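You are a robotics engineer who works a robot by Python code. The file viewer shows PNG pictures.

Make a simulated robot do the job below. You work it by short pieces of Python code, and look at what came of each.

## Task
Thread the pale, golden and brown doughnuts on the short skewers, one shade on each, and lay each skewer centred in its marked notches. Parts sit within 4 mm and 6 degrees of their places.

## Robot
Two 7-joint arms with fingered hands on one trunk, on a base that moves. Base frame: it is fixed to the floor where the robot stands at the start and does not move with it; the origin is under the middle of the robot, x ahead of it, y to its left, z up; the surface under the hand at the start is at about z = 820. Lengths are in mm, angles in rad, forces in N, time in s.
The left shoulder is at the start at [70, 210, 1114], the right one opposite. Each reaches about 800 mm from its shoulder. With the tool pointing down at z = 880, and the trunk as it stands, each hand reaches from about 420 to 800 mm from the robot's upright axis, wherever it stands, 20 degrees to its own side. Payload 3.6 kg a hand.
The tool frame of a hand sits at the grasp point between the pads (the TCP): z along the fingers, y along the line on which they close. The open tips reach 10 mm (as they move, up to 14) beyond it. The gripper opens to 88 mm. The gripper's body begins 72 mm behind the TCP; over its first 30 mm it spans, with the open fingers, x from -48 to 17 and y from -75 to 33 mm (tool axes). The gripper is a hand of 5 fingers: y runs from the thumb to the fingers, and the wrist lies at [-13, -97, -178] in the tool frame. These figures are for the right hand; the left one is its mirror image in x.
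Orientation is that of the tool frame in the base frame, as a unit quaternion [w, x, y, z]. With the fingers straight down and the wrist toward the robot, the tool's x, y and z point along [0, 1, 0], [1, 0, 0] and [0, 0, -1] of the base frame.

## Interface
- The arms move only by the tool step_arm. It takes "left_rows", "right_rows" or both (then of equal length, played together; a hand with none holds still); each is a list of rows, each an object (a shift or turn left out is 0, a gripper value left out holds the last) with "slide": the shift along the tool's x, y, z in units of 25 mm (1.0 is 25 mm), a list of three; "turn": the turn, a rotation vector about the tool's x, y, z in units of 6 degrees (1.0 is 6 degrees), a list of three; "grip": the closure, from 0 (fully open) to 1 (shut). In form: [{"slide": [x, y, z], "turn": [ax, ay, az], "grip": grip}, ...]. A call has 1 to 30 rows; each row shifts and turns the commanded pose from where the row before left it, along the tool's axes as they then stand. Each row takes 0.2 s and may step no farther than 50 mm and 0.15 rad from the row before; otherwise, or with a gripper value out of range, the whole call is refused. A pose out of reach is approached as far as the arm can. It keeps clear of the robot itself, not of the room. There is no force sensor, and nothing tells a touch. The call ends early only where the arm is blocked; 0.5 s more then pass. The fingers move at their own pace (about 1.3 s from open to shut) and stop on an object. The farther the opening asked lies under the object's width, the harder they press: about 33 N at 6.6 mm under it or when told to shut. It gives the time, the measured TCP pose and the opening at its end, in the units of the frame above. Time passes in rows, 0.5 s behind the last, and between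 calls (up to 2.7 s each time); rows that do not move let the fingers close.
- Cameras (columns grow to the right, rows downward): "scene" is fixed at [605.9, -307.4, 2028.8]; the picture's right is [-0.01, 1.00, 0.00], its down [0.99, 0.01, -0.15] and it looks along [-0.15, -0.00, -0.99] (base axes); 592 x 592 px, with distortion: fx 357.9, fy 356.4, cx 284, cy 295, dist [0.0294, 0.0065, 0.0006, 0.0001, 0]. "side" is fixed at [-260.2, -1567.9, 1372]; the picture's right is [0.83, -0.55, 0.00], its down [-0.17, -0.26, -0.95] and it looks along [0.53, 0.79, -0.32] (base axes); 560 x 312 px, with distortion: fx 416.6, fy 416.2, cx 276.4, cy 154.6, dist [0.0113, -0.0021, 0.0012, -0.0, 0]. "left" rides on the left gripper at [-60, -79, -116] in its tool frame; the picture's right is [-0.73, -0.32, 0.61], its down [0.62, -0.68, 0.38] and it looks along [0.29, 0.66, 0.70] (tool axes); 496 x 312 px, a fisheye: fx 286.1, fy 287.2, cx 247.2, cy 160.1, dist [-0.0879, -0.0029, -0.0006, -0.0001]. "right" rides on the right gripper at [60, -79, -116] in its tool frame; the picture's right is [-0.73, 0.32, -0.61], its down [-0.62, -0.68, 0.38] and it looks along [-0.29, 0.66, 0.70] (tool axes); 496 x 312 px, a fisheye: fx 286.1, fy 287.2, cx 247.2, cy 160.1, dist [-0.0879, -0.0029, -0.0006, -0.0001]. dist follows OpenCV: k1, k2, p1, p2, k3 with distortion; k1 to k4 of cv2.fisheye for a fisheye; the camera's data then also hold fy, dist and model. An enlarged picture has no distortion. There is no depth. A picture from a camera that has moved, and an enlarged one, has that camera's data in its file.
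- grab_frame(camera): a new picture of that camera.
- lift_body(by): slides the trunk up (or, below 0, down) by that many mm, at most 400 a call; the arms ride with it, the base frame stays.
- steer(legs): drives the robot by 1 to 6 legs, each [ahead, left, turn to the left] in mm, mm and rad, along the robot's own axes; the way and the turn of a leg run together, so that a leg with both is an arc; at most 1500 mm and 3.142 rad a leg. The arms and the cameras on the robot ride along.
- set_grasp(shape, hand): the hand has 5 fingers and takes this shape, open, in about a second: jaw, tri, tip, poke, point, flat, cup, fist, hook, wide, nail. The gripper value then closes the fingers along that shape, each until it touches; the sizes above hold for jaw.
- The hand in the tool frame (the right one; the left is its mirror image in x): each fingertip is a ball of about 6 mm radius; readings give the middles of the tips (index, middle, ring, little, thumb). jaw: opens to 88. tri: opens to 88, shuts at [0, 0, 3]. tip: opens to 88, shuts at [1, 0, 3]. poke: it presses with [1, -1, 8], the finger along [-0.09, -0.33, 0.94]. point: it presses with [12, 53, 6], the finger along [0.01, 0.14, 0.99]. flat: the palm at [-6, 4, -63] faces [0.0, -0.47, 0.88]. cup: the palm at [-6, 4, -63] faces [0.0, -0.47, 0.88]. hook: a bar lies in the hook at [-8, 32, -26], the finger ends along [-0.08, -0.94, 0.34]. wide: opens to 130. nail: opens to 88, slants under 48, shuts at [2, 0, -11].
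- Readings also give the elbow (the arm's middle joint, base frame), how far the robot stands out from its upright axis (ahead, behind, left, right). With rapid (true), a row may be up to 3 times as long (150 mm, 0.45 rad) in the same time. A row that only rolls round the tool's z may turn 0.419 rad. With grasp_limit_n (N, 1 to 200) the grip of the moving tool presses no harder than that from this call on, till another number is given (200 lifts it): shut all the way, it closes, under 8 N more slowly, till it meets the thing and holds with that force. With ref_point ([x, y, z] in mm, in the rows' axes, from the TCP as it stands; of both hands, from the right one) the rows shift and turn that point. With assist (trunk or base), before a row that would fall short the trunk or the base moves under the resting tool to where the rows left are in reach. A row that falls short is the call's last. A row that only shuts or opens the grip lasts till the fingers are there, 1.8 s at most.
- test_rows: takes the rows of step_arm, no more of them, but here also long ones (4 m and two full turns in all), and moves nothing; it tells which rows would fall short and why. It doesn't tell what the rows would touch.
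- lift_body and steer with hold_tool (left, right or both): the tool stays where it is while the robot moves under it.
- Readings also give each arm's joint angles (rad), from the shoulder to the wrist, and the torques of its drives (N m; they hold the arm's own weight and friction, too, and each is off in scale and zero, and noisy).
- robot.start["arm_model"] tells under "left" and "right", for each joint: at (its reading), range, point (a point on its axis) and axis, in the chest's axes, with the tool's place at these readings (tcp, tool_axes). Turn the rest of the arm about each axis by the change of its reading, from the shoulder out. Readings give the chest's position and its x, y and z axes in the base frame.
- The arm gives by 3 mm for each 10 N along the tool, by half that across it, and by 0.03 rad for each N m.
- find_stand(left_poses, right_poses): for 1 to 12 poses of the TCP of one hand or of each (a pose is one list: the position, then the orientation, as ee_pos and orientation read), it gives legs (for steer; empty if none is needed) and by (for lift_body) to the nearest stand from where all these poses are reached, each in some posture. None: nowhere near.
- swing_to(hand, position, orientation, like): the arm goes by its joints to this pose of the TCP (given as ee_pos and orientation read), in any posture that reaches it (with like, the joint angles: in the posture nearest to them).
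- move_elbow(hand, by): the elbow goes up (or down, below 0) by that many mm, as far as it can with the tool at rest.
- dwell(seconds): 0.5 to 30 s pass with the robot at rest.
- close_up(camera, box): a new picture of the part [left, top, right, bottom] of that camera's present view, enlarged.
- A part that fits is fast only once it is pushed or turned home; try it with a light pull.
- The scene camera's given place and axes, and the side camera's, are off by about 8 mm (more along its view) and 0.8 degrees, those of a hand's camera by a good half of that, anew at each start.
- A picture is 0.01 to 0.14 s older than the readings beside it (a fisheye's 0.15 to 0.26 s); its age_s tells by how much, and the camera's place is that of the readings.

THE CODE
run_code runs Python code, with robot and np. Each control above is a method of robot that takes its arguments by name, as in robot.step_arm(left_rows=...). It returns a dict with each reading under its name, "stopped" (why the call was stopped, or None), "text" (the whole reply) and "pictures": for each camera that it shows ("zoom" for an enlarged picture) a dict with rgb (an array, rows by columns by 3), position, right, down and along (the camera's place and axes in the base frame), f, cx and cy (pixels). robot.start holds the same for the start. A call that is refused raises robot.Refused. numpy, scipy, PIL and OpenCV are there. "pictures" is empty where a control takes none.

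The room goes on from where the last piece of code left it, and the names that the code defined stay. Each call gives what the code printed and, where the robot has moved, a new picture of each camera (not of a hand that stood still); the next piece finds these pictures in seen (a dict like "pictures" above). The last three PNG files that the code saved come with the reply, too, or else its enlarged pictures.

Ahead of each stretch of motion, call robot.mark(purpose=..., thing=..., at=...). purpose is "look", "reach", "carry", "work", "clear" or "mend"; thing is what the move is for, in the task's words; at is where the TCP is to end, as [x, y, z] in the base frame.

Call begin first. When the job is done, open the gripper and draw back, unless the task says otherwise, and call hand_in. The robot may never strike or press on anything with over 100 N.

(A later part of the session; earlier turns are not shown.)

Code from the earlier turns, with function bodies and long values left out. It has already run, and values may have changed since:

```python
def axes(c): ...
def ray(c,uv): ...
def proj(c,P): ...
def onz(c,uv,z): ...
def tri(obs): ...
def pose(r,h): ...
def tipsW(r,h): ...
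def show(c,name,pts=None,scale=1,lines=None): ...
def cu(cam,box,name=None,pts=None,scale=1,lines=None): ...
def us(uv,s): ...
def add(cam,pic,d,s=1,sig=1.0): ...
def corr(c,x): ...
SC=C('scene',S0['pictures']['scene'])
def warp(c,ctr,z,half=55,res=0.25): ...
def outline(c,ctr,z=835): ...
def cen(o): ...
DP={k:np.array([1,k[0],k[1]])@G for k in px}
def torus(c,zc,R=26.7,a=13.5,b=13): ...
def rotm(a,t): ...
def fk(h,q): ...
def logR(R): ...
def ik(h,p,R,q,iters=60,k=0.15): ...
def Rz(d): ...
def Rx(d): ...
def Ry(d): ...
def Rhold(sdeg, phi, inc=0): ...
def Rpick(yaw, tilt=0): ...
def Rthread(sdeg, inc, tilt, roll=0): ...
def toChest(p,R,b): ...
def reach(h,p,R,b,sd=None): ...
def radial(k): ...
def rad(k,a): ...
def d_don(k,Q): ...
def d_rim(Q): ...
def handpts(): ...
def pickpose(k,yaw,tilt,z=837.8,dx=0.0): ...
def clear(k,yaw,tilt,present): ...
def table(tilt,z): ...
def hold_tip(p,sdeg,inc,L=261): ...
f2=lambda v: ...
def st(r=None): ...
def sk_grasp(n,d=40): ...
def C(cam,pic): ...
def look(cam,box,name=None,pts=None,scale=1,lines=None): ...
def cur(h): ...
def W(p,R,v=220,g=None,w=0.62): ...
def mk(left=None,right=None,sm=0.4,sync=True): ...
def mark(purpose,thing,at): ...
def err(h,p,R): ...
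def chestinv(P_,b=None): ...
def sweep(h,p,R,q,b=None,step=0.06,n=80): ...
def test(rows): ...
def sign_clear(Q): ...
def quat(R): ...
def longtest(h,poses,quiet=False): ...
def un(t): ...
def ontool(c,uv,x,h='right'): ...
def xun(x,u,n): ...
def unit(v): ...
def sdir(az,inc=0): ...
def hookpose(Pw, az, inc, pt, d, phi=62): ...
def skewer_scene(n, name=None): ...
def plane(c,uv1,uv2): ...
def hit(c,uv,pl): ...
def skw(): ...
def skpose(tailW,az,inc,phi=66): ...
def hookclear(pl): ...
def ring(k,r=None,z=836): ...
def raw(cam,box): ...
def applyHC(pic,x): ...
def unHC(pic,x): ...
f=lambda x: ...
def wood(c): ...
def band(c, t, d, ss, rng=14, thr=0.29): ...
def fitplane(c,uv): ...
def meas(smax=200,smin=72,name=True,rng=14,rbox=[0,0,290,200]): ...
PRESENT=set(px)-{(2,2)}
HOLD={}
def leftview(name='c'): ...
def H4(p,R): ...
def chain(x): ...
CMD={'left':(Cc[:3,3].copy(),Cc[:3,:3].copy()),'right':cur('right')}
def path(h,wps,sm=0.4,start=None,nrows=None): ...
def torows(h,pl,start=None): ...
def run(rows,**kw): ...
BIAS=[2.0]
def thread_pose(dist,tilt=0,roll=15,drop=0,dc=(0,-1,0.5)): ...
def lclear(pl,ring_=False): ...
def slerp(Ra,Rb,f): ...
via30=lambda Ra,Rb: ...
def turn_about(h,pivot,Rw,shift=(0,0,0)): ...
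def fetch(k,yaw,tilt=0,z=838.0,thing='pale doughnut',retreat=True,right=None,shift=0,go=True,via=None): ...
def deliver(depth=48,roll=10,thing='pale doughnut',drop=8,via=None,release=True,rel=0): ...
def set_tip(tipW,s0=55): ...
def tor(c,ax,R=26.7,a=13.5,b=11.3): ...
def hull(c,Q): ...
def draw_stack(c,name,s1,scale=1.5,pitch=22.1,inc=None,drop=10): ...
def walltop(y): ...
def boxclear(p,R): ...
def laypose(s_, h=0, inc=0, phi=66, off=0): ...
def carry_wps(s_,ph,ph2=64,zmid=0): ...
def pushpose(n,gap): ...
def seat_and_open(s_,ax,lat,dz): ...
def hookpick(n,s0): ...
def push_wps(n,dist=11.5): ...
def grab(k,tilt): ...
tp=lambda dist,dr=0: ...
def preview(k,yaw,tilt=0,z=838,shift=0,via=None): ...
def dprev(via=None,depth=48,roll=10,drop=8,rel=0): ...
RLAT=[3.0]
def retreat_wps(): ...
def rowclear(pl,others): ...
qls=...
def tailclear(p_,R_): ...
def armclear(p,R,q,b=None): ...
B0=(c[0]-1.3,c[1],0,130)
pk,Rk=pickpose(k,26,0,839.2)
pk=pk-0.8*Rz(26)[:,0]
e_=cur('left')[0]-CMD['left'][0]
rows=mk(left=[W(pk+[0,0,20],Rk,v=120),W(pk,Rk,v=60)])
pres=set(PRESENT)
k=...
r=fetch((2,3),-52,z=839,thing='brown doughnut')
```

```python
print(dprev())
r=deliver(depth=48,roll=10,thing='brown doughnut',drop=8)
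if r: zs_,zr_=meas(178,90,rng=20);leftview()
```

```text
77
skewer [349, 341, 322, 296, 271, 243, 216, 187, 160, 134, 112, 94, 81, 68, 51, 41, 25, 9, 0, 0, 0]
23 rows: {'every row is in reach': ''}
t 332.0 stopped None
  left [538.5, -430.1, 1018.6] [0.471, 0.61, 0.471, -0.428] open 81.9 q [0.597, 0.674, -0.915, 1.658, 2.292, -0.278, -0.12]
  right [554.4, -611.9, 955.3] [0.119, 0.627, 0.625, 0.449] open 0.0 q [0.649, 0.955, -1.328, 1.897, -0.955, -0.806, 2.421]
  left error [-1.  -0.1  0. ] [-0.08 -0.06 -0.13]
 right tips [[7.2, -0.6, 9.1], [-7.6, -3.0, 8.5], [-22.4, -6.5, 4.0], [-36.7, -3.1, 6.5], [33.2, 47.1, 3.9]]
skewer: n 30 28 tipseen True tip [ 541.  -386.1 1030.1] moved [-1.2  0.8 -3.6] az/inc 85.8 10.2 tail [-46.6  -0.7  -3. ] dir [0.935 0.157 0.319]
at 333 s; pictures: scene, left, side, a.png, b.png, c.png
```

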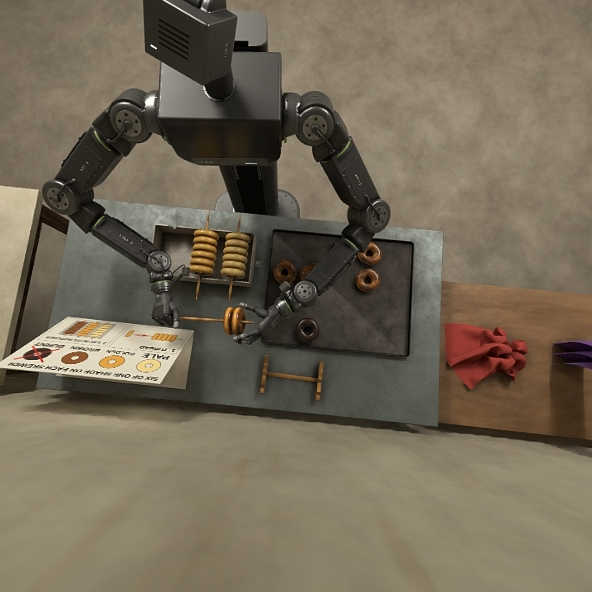

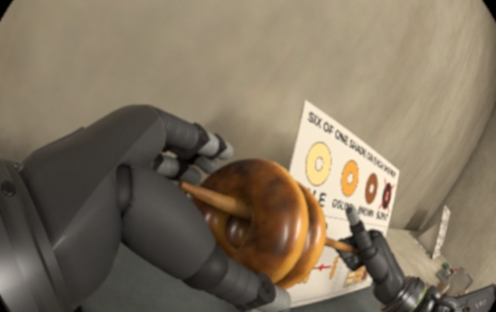

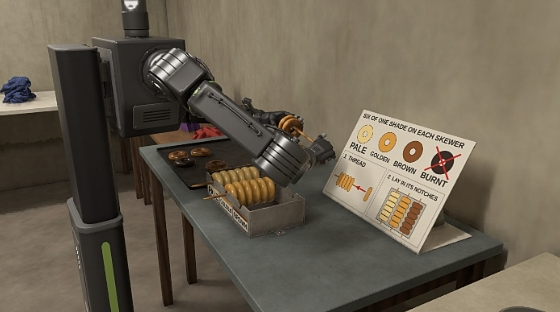

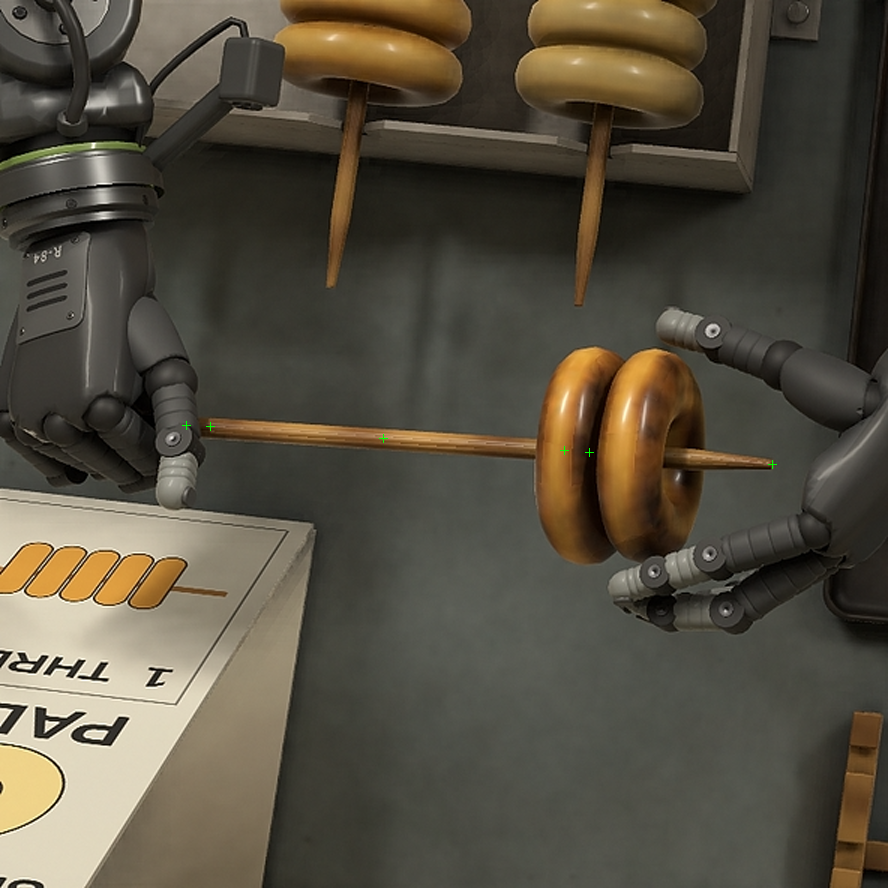

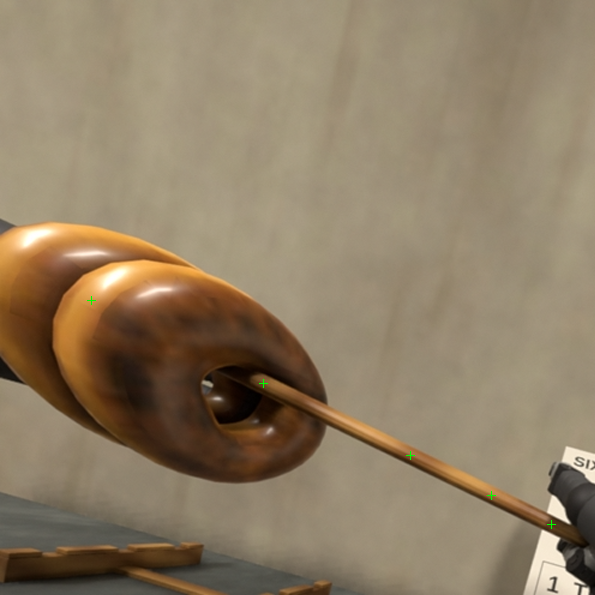

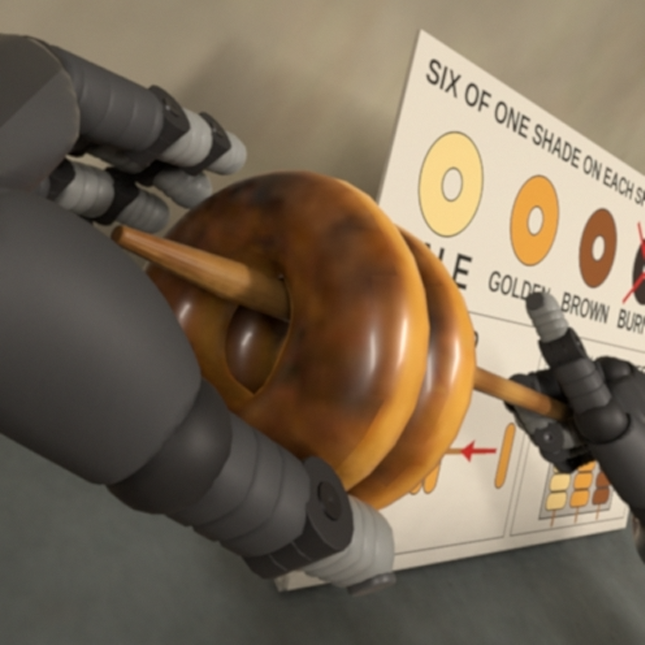

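```python
RLAT[0]=1.0
r=fetch((1,3),-40,z=839,shift=1.2,thing='brown doughnut')
if r: zs_,zr_=meas(178,90,rng=20);leftview()
```

```text
clearance own/others/rim [ 1.7 13.8 99.6] skewer [3, 6, 35, 57, 66, 88, 117, 149, 183, 218, 254, 290, 324, 352, 367, 373, 376, 377]
21 rows: {'every row is in reach': ''}
t 340.6 stopped None
  left [380.0, -20.4, 839.4] [0.001, 0.907, 0.421, 0.0] open 68.8 q [0.129, 1.524, -0.855, 1.689, 2.243, -0.394, -1.204]
  right [554.3, -611.4, 955.5] [0.119, 0.627, 0.625, 0.449] open 0.0 q [0.651, 0.955, -1.328, 1.897, -0.953, -0.806, 2.419]
  left error [-0.9 -0.7  0.4] [-0.1  -0.05 -0.2 ]
 tips [[-5.6, 43.7, 3.1], [9.1, 41.2, 3.5], [22.5, 39.0, -0.3], [35.0, 38.7, -10.9], [-0.1, -40.5, 2.1]]
 right tips [[7.2, -0.6, 9.1], [-7.6, -3.0, 8.5], [-22.4, -6.5, 4.0], [-36.7, -3.1, 6.5], [33.2, 47.1, 3.9]]
 dc [ 1.08  -0.947  3.397]
skewer: n 30 28 tipseen True tip [ 540.6 -385.8 1030.2] moved [-0.3 -0.2 -0.2] az/inc 85.9 10.2 tail [-46.9  -0.7  -3. ] dir [0.935 0.156 0.319]
at 341 s; pictures: scene, left, side, a.png, b.png, c.png
```

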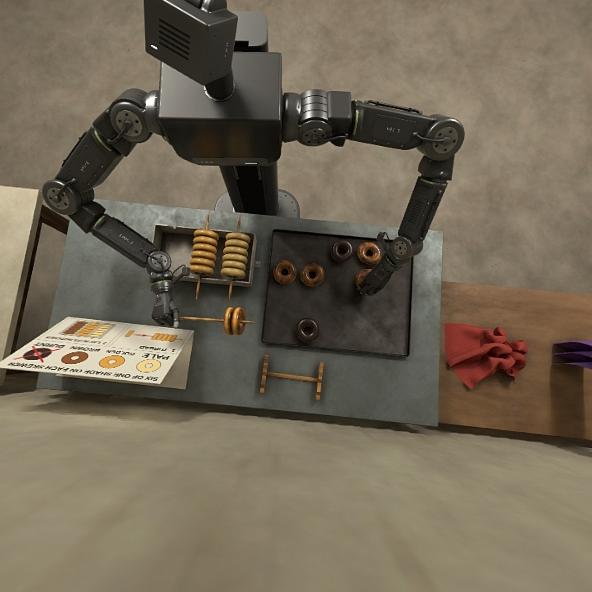

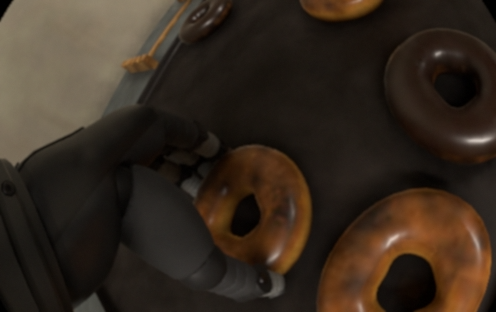

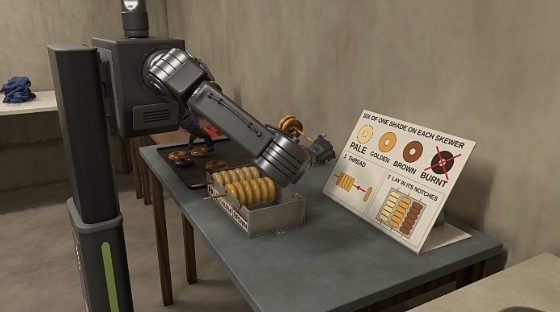

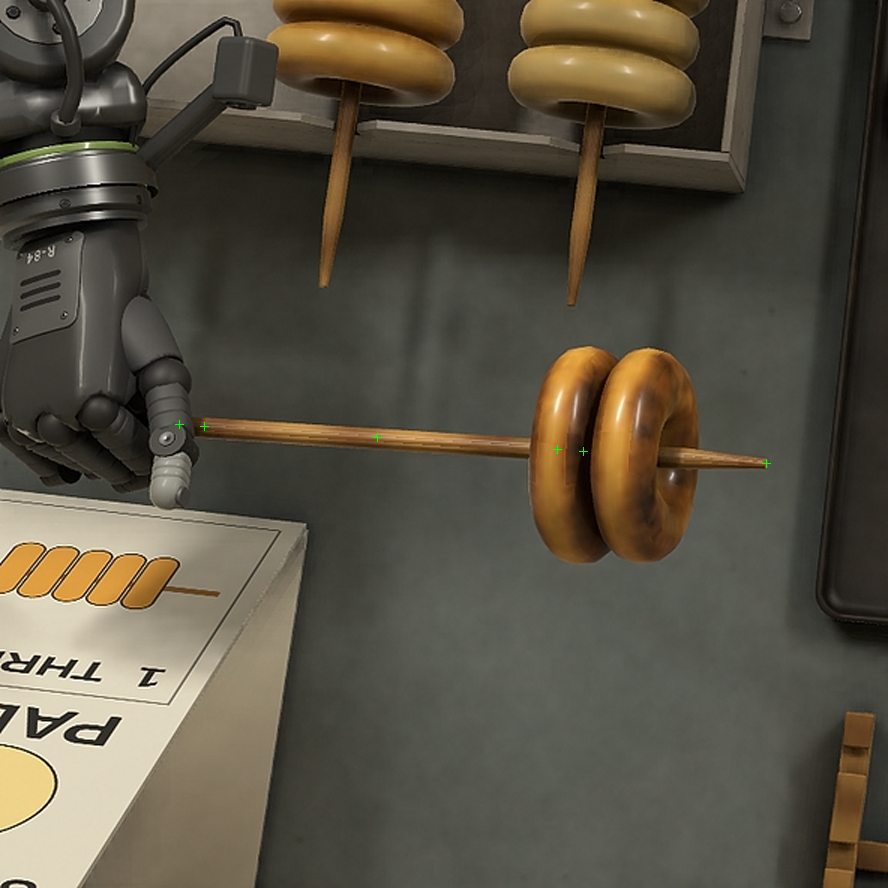

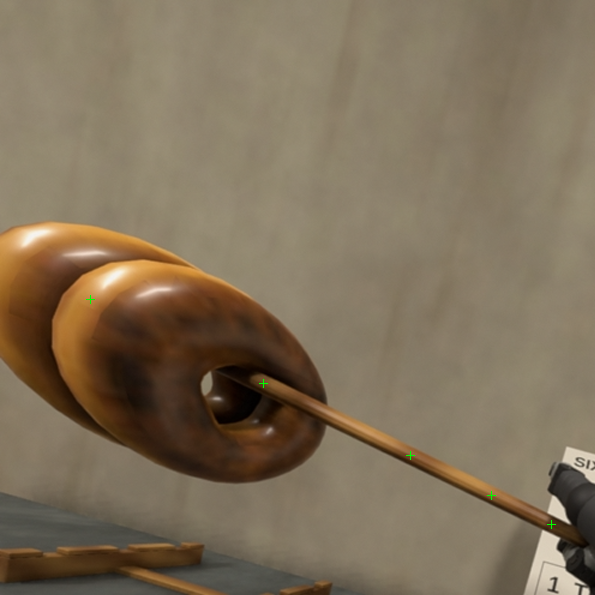

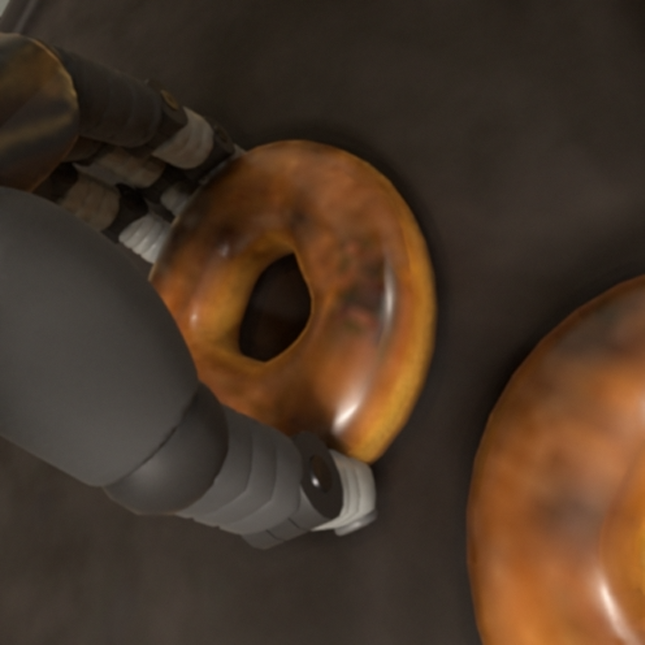

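```python
print(dprev())
r=deliver(depth=48,roll=10,thing='brown doughnut',drop=8)
if r: zs_,zr_=meas(156,90,rng=20);leftview()
```

```text
78
skewer [375, 366, 346, 316, 285, 251, 218, 187, 155, 126, 102, 84, 71, 54, 43, 28, 11, 0, 0, 0]
22 rows: {'every row is in reach': ''}
t 350.0 stopped None
  left [537.4, -427.8, 1012.9] [0.475, 0.605, 0.473, -0.43] open 78.6 q [0.574, 0.67, -0.902, 1.656, 2.32, -0.276, -0.154]
  right [554.5, -612.0, 955.1] [0.117, 0.627, 0.624, 0.45] open 0.0 q [0.648, 0.953, -1.326, 1.894, -0.96, -0.805, 2.428]
  left error [-1.1  1.4 -3. ] [-0.12  0.18  0.01]
 right tips [[7.2, -0.6, 9.1], [-7.6, -3.0, 8.5], [-22.4, -6.5, 4.0], [-36.7, -3.1, 6.5], [33.2, 47.1, 3.9]]
skewer: n 22 21 tipseen True tip [ 539.3 -385.4 1026.6] moved [-1.4  1.4 -4.2] az/inc 86.2 9.5 tail [-46.3  -0.2  -3.4] dir [0.932 0.145 0.333]
at 351 s; pictures: scene, left, side, a.png, b.png, c.png
```

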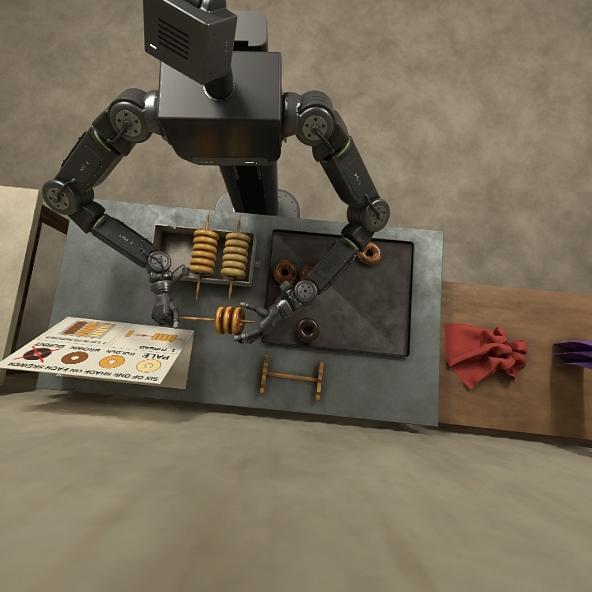

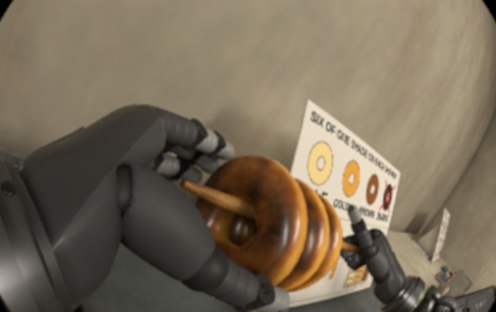

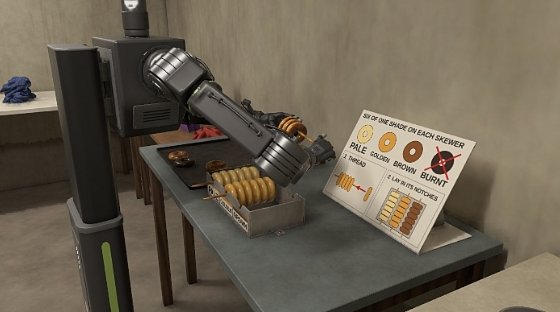

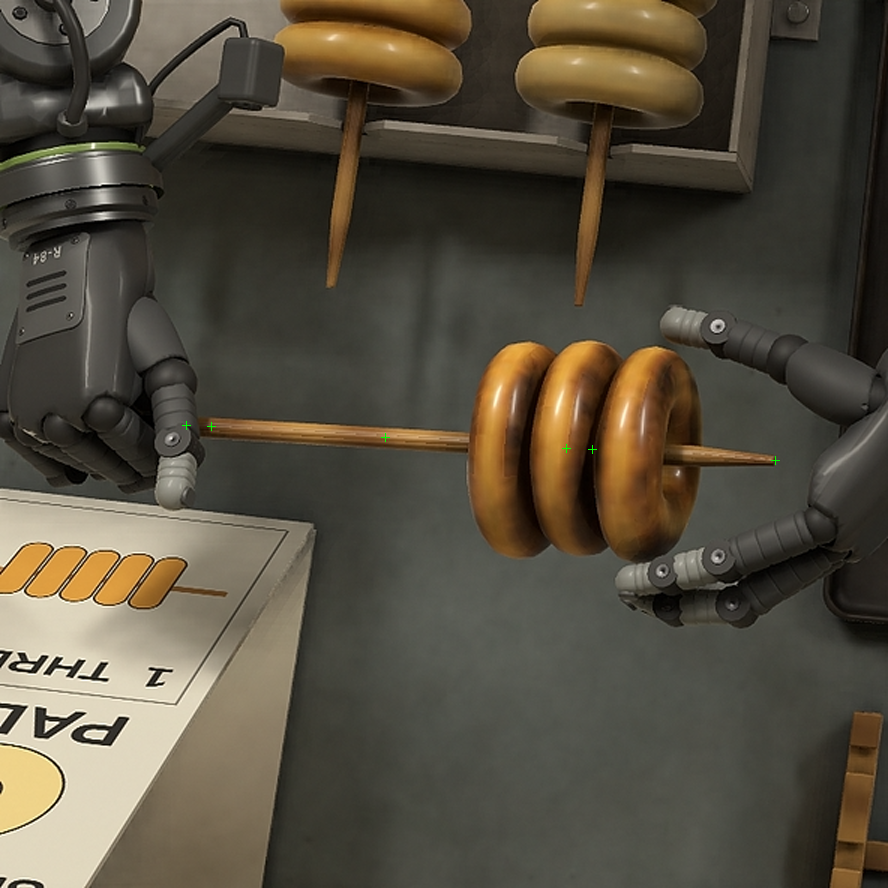

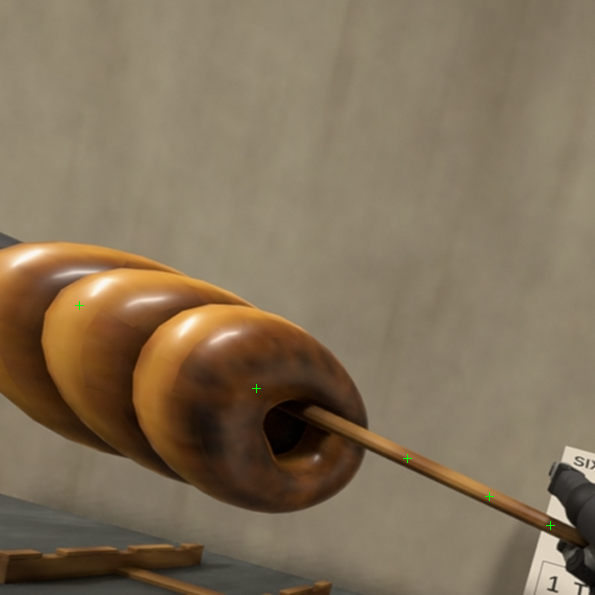

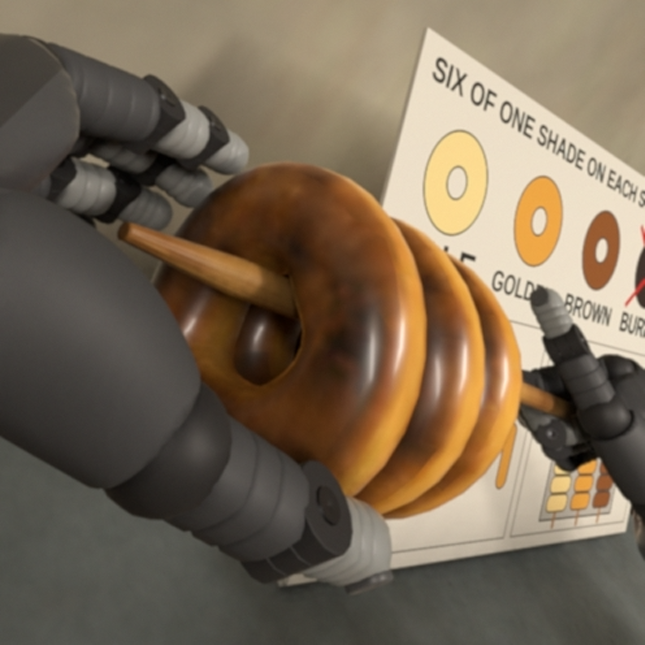

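```python
RLAT[0]=1.5
r=fetch((0,3),-44,z=838.8,shift=0.5,thing='brown doughnut')
if r: zs_,zr_=meas(156,90,rng=20);leftview()
```

```text
clearance own/others/rim [ 4.3 21.3  8.2] skewer [2, 7, 36, 54, 63, 89, 123, 161, 200, 237, 275, 314, 355, 388, 405, 410, 414, 415]
21 rows: {'every row is in reach': ''}
t 358.3 stopped None
  left [285.9, -8.8, 838.6] [0.0, 0.921, 0.39, 0.001] open 70.9 q [0.874, 1.731, -1.815, 1.841, 2.717, -0.339, -1.801]
  right [554.3, -611.5, 955.3] [0.117, 0.627, 0.625, 0.45] open 0.0 q [0.648, 0.955, -1.325, 1.895, -0.955, -0.805, 2.424]
  left error [-0.6  2.1 -0.2] [ 0.04 -0.11 -0.1 ]
 tips [[-4.6, 41.1, 4.7], [9.0, 42.3, 3.6], [23.0, 38.3, 1.9], [36.0, 38.1, -11.5], [-0.3, -40.0, 3.6]]
 right tips [[7.2, -0.6, 9.1], [-7.6, -3.0, 8.5], [-22.4, -6.5, 4.0], [-36.7, -3.1, 6.5], [33.2, 47.1, 3.9]]
 dc [-1.104  1.386  2.599]
skewer: n 22 21 tipseen True tip [ 538.6 -385.1 1026.6] moved [-0.2 -0.2 -0. ] az/inc 86.3 9.4 tail [-46.5  -0.4  -3.5] dir [0.932 0.145 0.333]
at 358 s; pictures: scene, left, side, a.png, b.png, c.png
```

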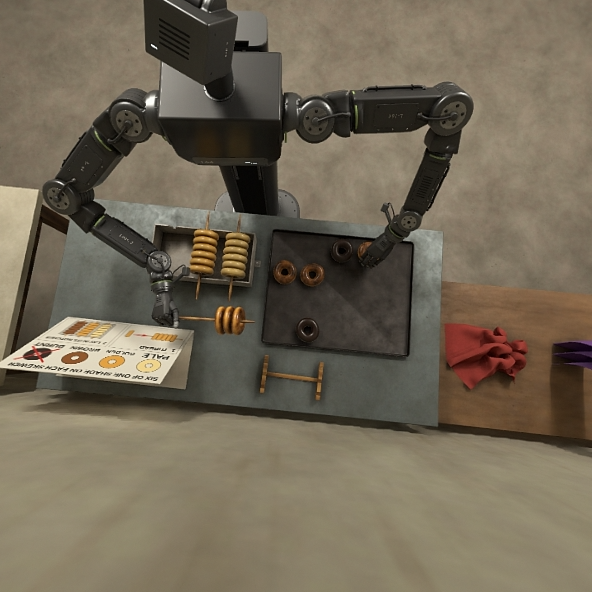

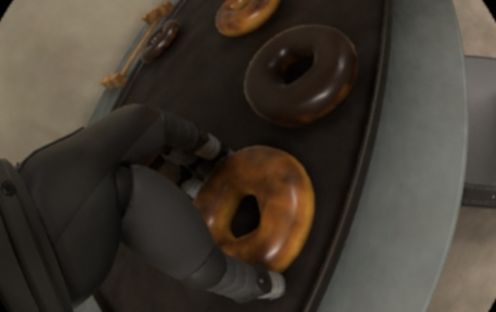

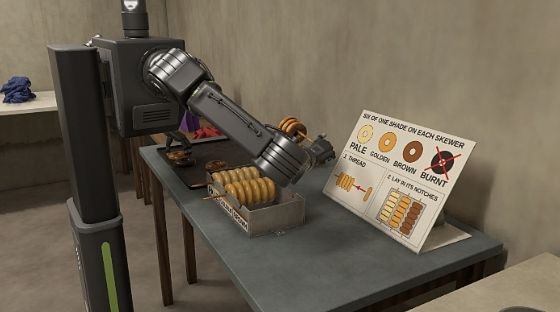

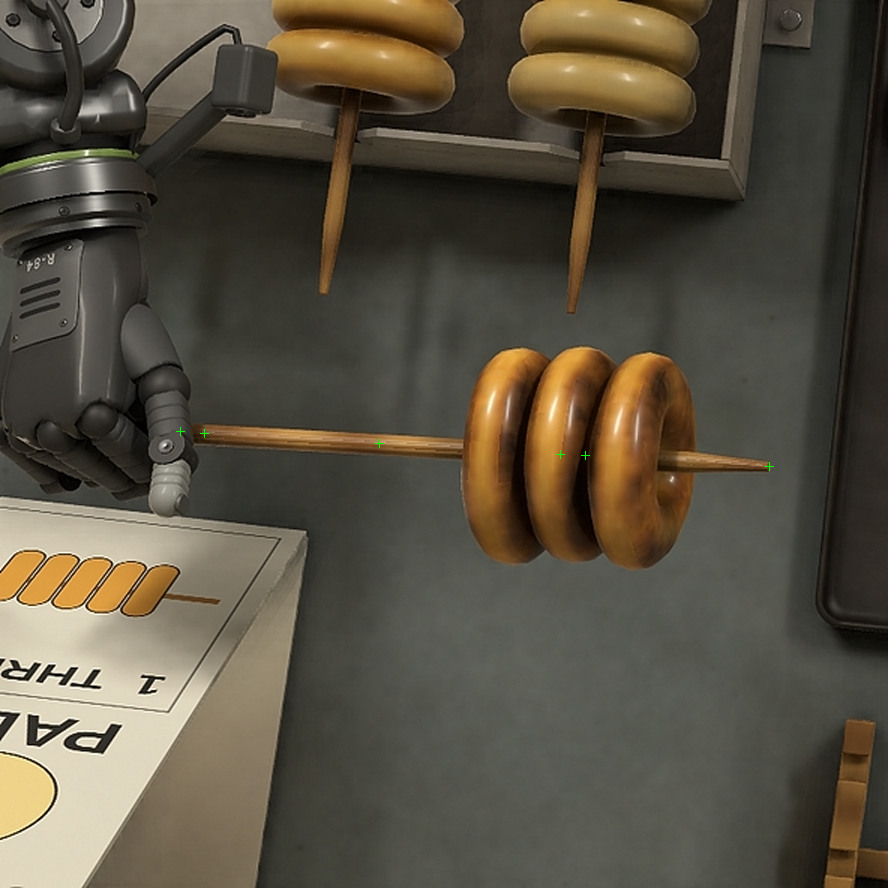

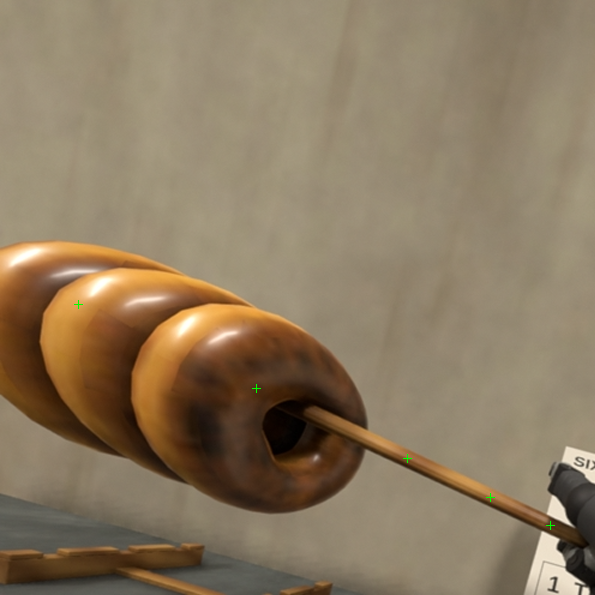

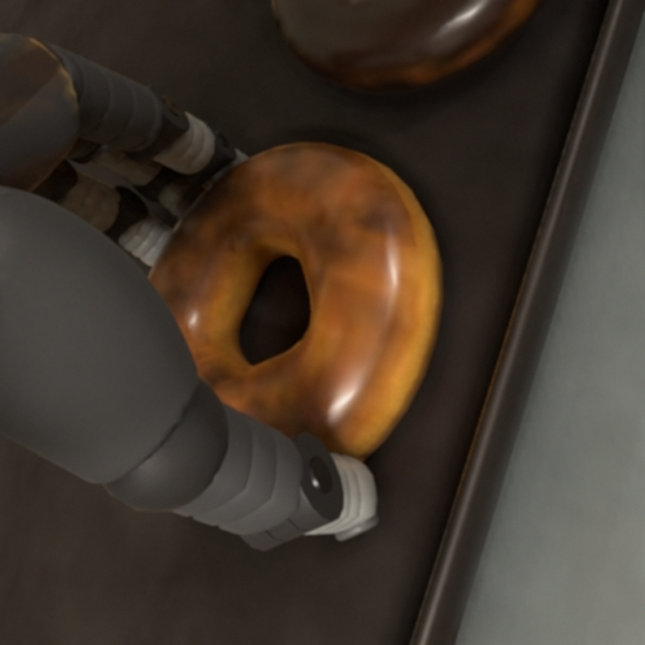

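```python
print(dprev())
r=deliver(depth=48,roll=10,thing='brown doughnut',drop=8)
if r:
    zs_,zr_=meas(134,90,rng=20);leftview()
    VIA=lambda Ra,Rb:W([470,-305,975],slerp(Ra,Rb,0.45),w=0.7)
    fetch((1,0),-40,z=839,shift=1,go=False);fetch((1,0),-40,z=839,shift=1,go=False,via=VIA)
```

```text
77
skewer [412, 404, 383, 350, 315, 280, 248, 214, 181, 149, 122, 96, 79, 66, 51, 40, 25, 9, 0, 0, 0]
23 rows: {'every row is in reach': ''}
t 364.1 stopped None
  left [536.3, -429.4, 1009.5] [0.481, 0.601, 0.471, -0.431] open 88.2 q [0.552, 0.658, -0.883, 1.648, 2.347, -0.281, -0.197]
  right [554.5, -612.0, 955.0] [0.117, 0.627, 0.625, 0.45] open 0.0 q [0.648, 0.953, -1.326, 1.895, -0.958, -0.805, 2.424]
  left error [-0.9 -0.6 -0.4] [ 0.12 -0.06 -0.09]
 right tips [[7.2, -0.6, 9.1], [-7.6, -3.0, 8.5], [-22.4, -6.5, 4.0], [-36.7, -3.1, 6.5], [33.2, 47.1, 3.9]]
skewer: n 15 13 tipseen True tip [ 538.3 -385.2 1024.3] moved [-0.5  0.4 -2. ] az/inc 86.4 9.0 tail [-46.4  -0.1  -3.8] dir [0.93  0.14  0.339]
clearance own/others/rim [ 2.1 32.4 14.2] skewer [4, 6, 34, 50, 37, 30, 37, 48, 51, 63, 81, 95, 109, 125, 141, 154, 159, 161]
21 rows: {'every row is in reach': ''}
clearance own/others/rim [ 2.1 32.4 14.2] skewer [4, 6, 34, 52, 44, 42, 48, 61, 73, 76, 86, 100, 111, 125, 141, 154, 159, 161]
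21 rows: {'every row is in reach': ''}
at 364 s; pictures: scene, left, side, a.png, b.png, c.png
```

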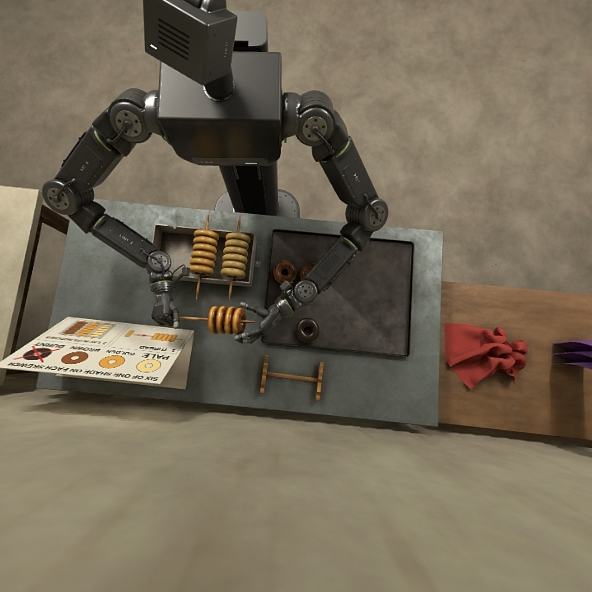

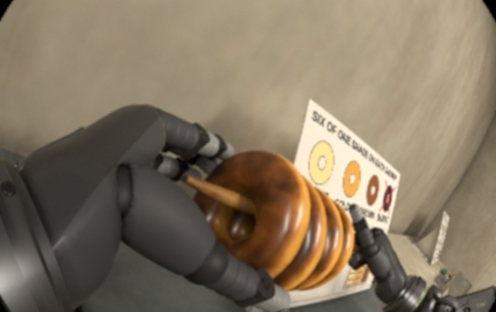

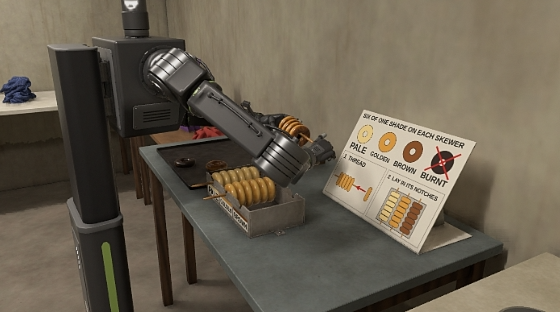

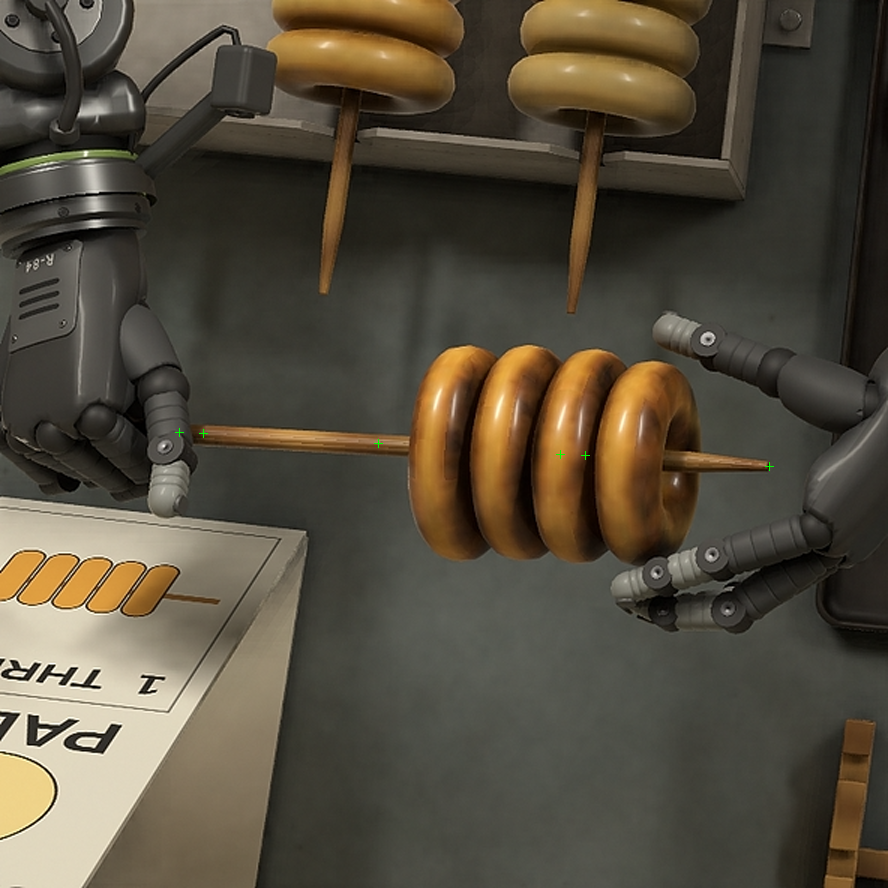

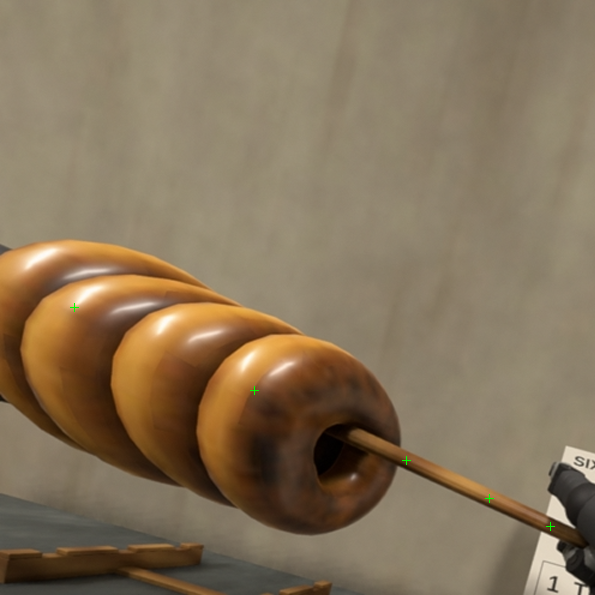

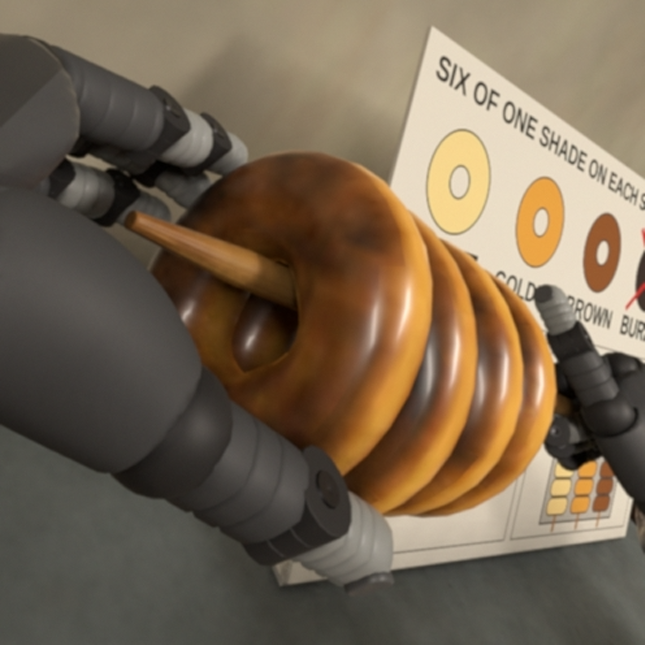

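```python
RLAT[0]=3.0
r=fetch((1,0),-40,z=839,shift=1,thing='brown doughnut',via=VIA)
if r: zs_,zr_=meas(134,90,rng=20);leftview();print(dprev(),dprev([460,-290,955]))
```

```text
clearance own/others/rim [ 2.1 32.4 14.2] skewer [3, 4, 32, 53, 46, 42, 48, 60, 73, 75, 86, 99, 110, 125, 140, 154, 159, 161]
21 rows: {'every row is in reach': ''}
t 369.5 stopped None
  left [353.2, -300.7, 839.0] [-0.001, 0.906, 0.424, 0.002] open 76.2 q [0.586, 1.087, -1.374, 2.236, 0.356, -0.791, 0.733]
  right [554.4, -611.9, 955.1] [0.117, 0.627, 0.625, 0.45] open 0.0 q [0.648, 0.953, -1.326, 1.894, -0.956, -0.805, 2.424]
  left error [-2.1  0.9  0. ] [ 0.2  -0.16  0.16]
 tips [[-4.8, 40.0, 4.5], [9.6, 43.1, 2.4], [22.9, 37.3, 0.2], [36.3, 37.9, -11.5], [0.3, -43.4, 2.6]]
 right tips [[7.2, -0.6, 9.1], [-7.6, -3.0, 8.5], [-22.4, -6.5, 4.0], [-36.7, -3.1, 6.5], [33.2, 47.1, 3.9]]
 dc [0.653 1.126 3.003]
skewer: n 15 13 tipseen True tip [ 538.  -385.1 1024.4] moved [-0.2  0.  -0. ] az/inc 86.5 9.0 tail [-46.4  -0.1  -3.8] dir [0.93  0.139 0.339]
54 60
at 370 s; pictures: scene, left, side, a.png, b.png, c.png
```

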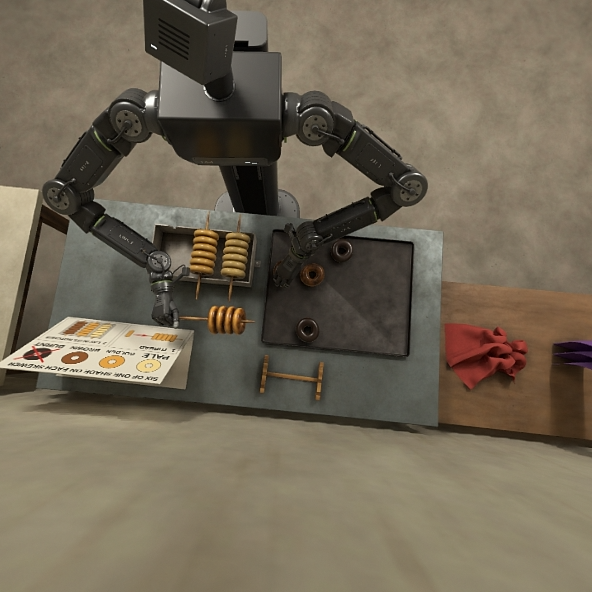

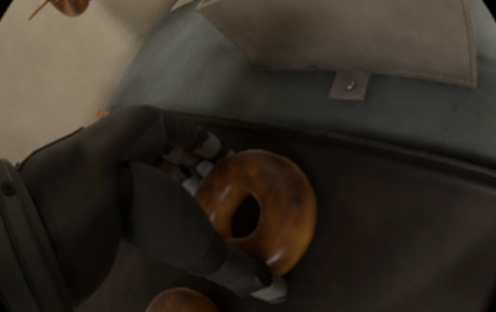

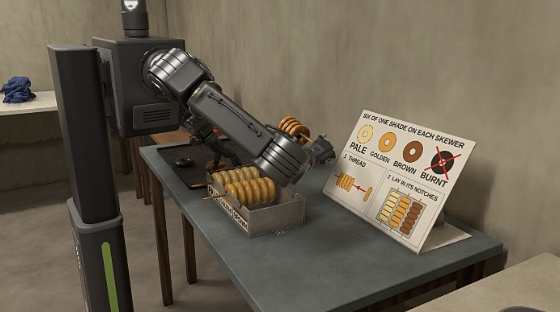

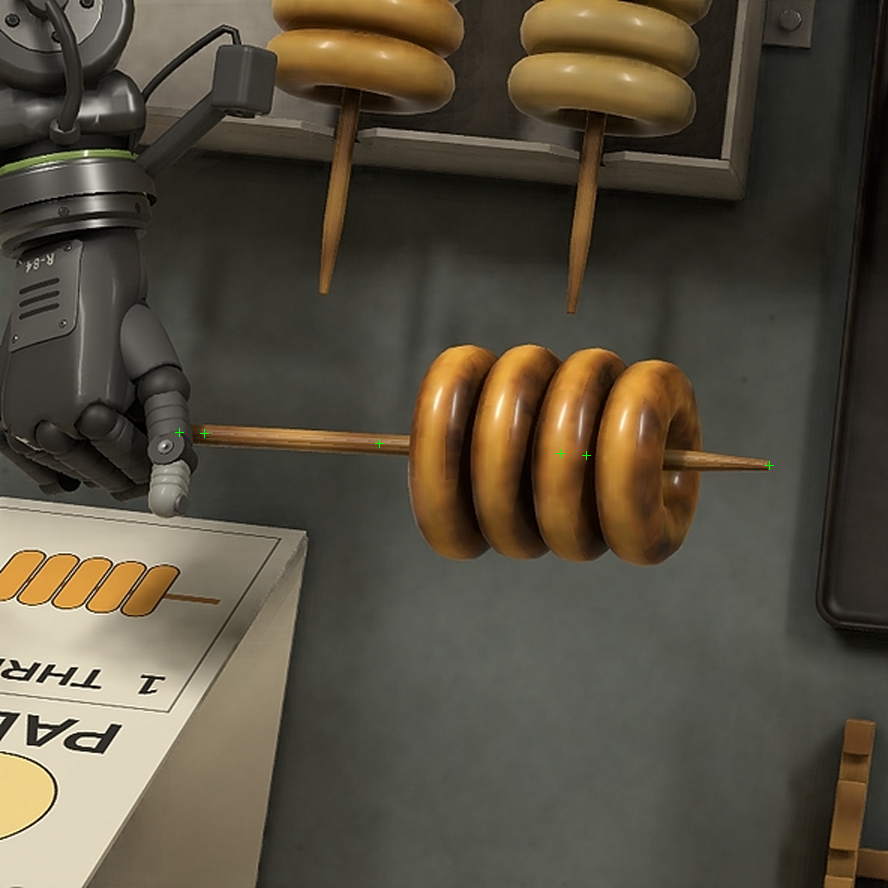

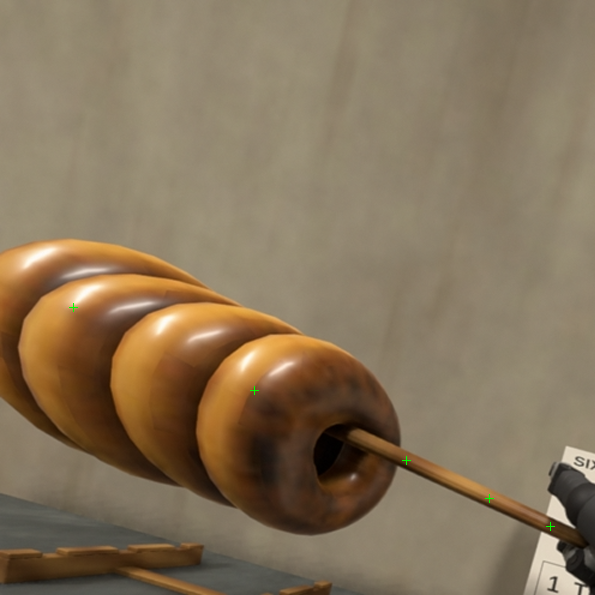

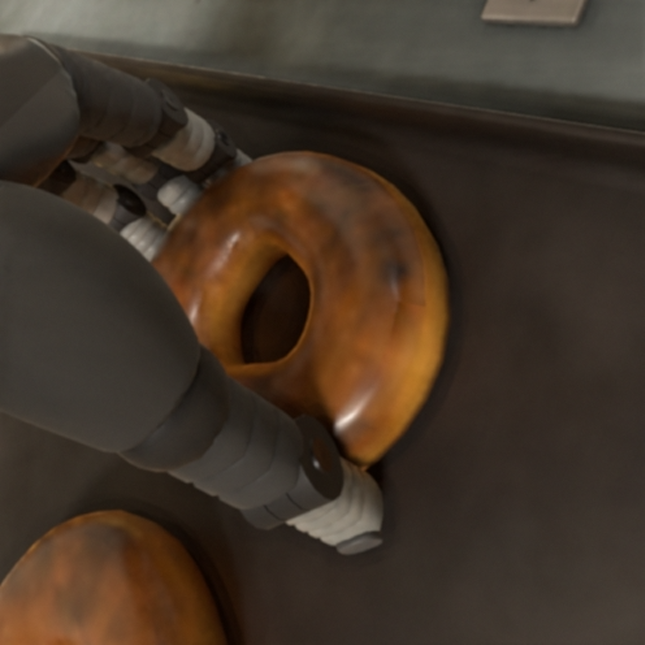

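```python
leftview();g=robot.grab_frame(camera='left');print({k:v for k,v in g.items() if k in('left_fingertips','left_opening','time_s')})
u_,v_=proj(SC,np.r_[DP[(1,0)],850]);look('scene',[u_-25,v_-25,u_+25,v_+25],'a',None,1.2)
```

```text
{}
at 370 s; pictures: c.png, a.png
```

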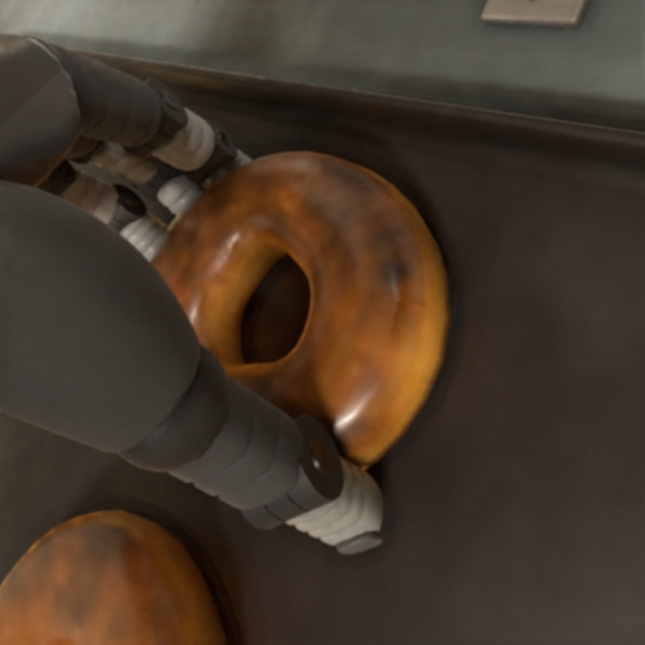

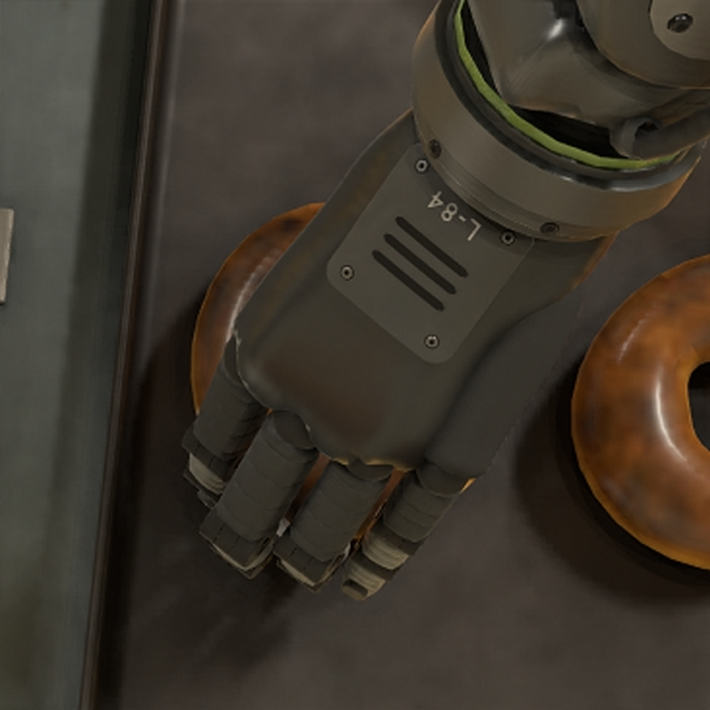

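```python
BIAS[0]=3.0
r=deliver(depth=48,roll=10,thing='brown doughnut',drop=8)
BIAS[0]=1.0
if r: zs_,zr_=meas(118,88,rng=20);leftview()
```

```text
skewer [157, 145, 127, 112, 100, 86, 75, 71, 63, 56, 55, 63, 67, 55, 43, 28, 11, 0, 0, 0]
22 rows: {'every row is in reach': ''}
t 378.8 stopped None
  left [539.1, -426.4, 1009.5] [0.486, 0.596, 0.472, -0.431] open 82.1 q [0.527, 0.637, -0.846, 1.637, 2.323, -0.297, -0.19]
  right [554.5, -612.0, 954.9] [0.118, 0.628, 0.624, 0.45] open 0.0 q [0.648, 0.955, -1.326, 1.897, -0.955, -0.805, 2.423]
  left error [ 0.2  1.9 -0.4] [ 0.01 -0.06  0.52]
 right tips [[7.2, -0.6, 9.1], [-7.6, -3.0, 8.5], [-22.4, -6.5, 4.0], [-36.7, -3.1, 6.5], [33.2, 47.1, 3.9]]
skewer: n 10 9 tipseen True tip [ 537.3 -384.9 1023.8] moved [-1.5  0.2 -0.3] az/inc 86.6 9.0 tail [-46.5   0.2  -3.4] dir [0.932 0.133 0.337]
at 379 s; pictures: scene, left, side, a.png, b.png, c.png
```

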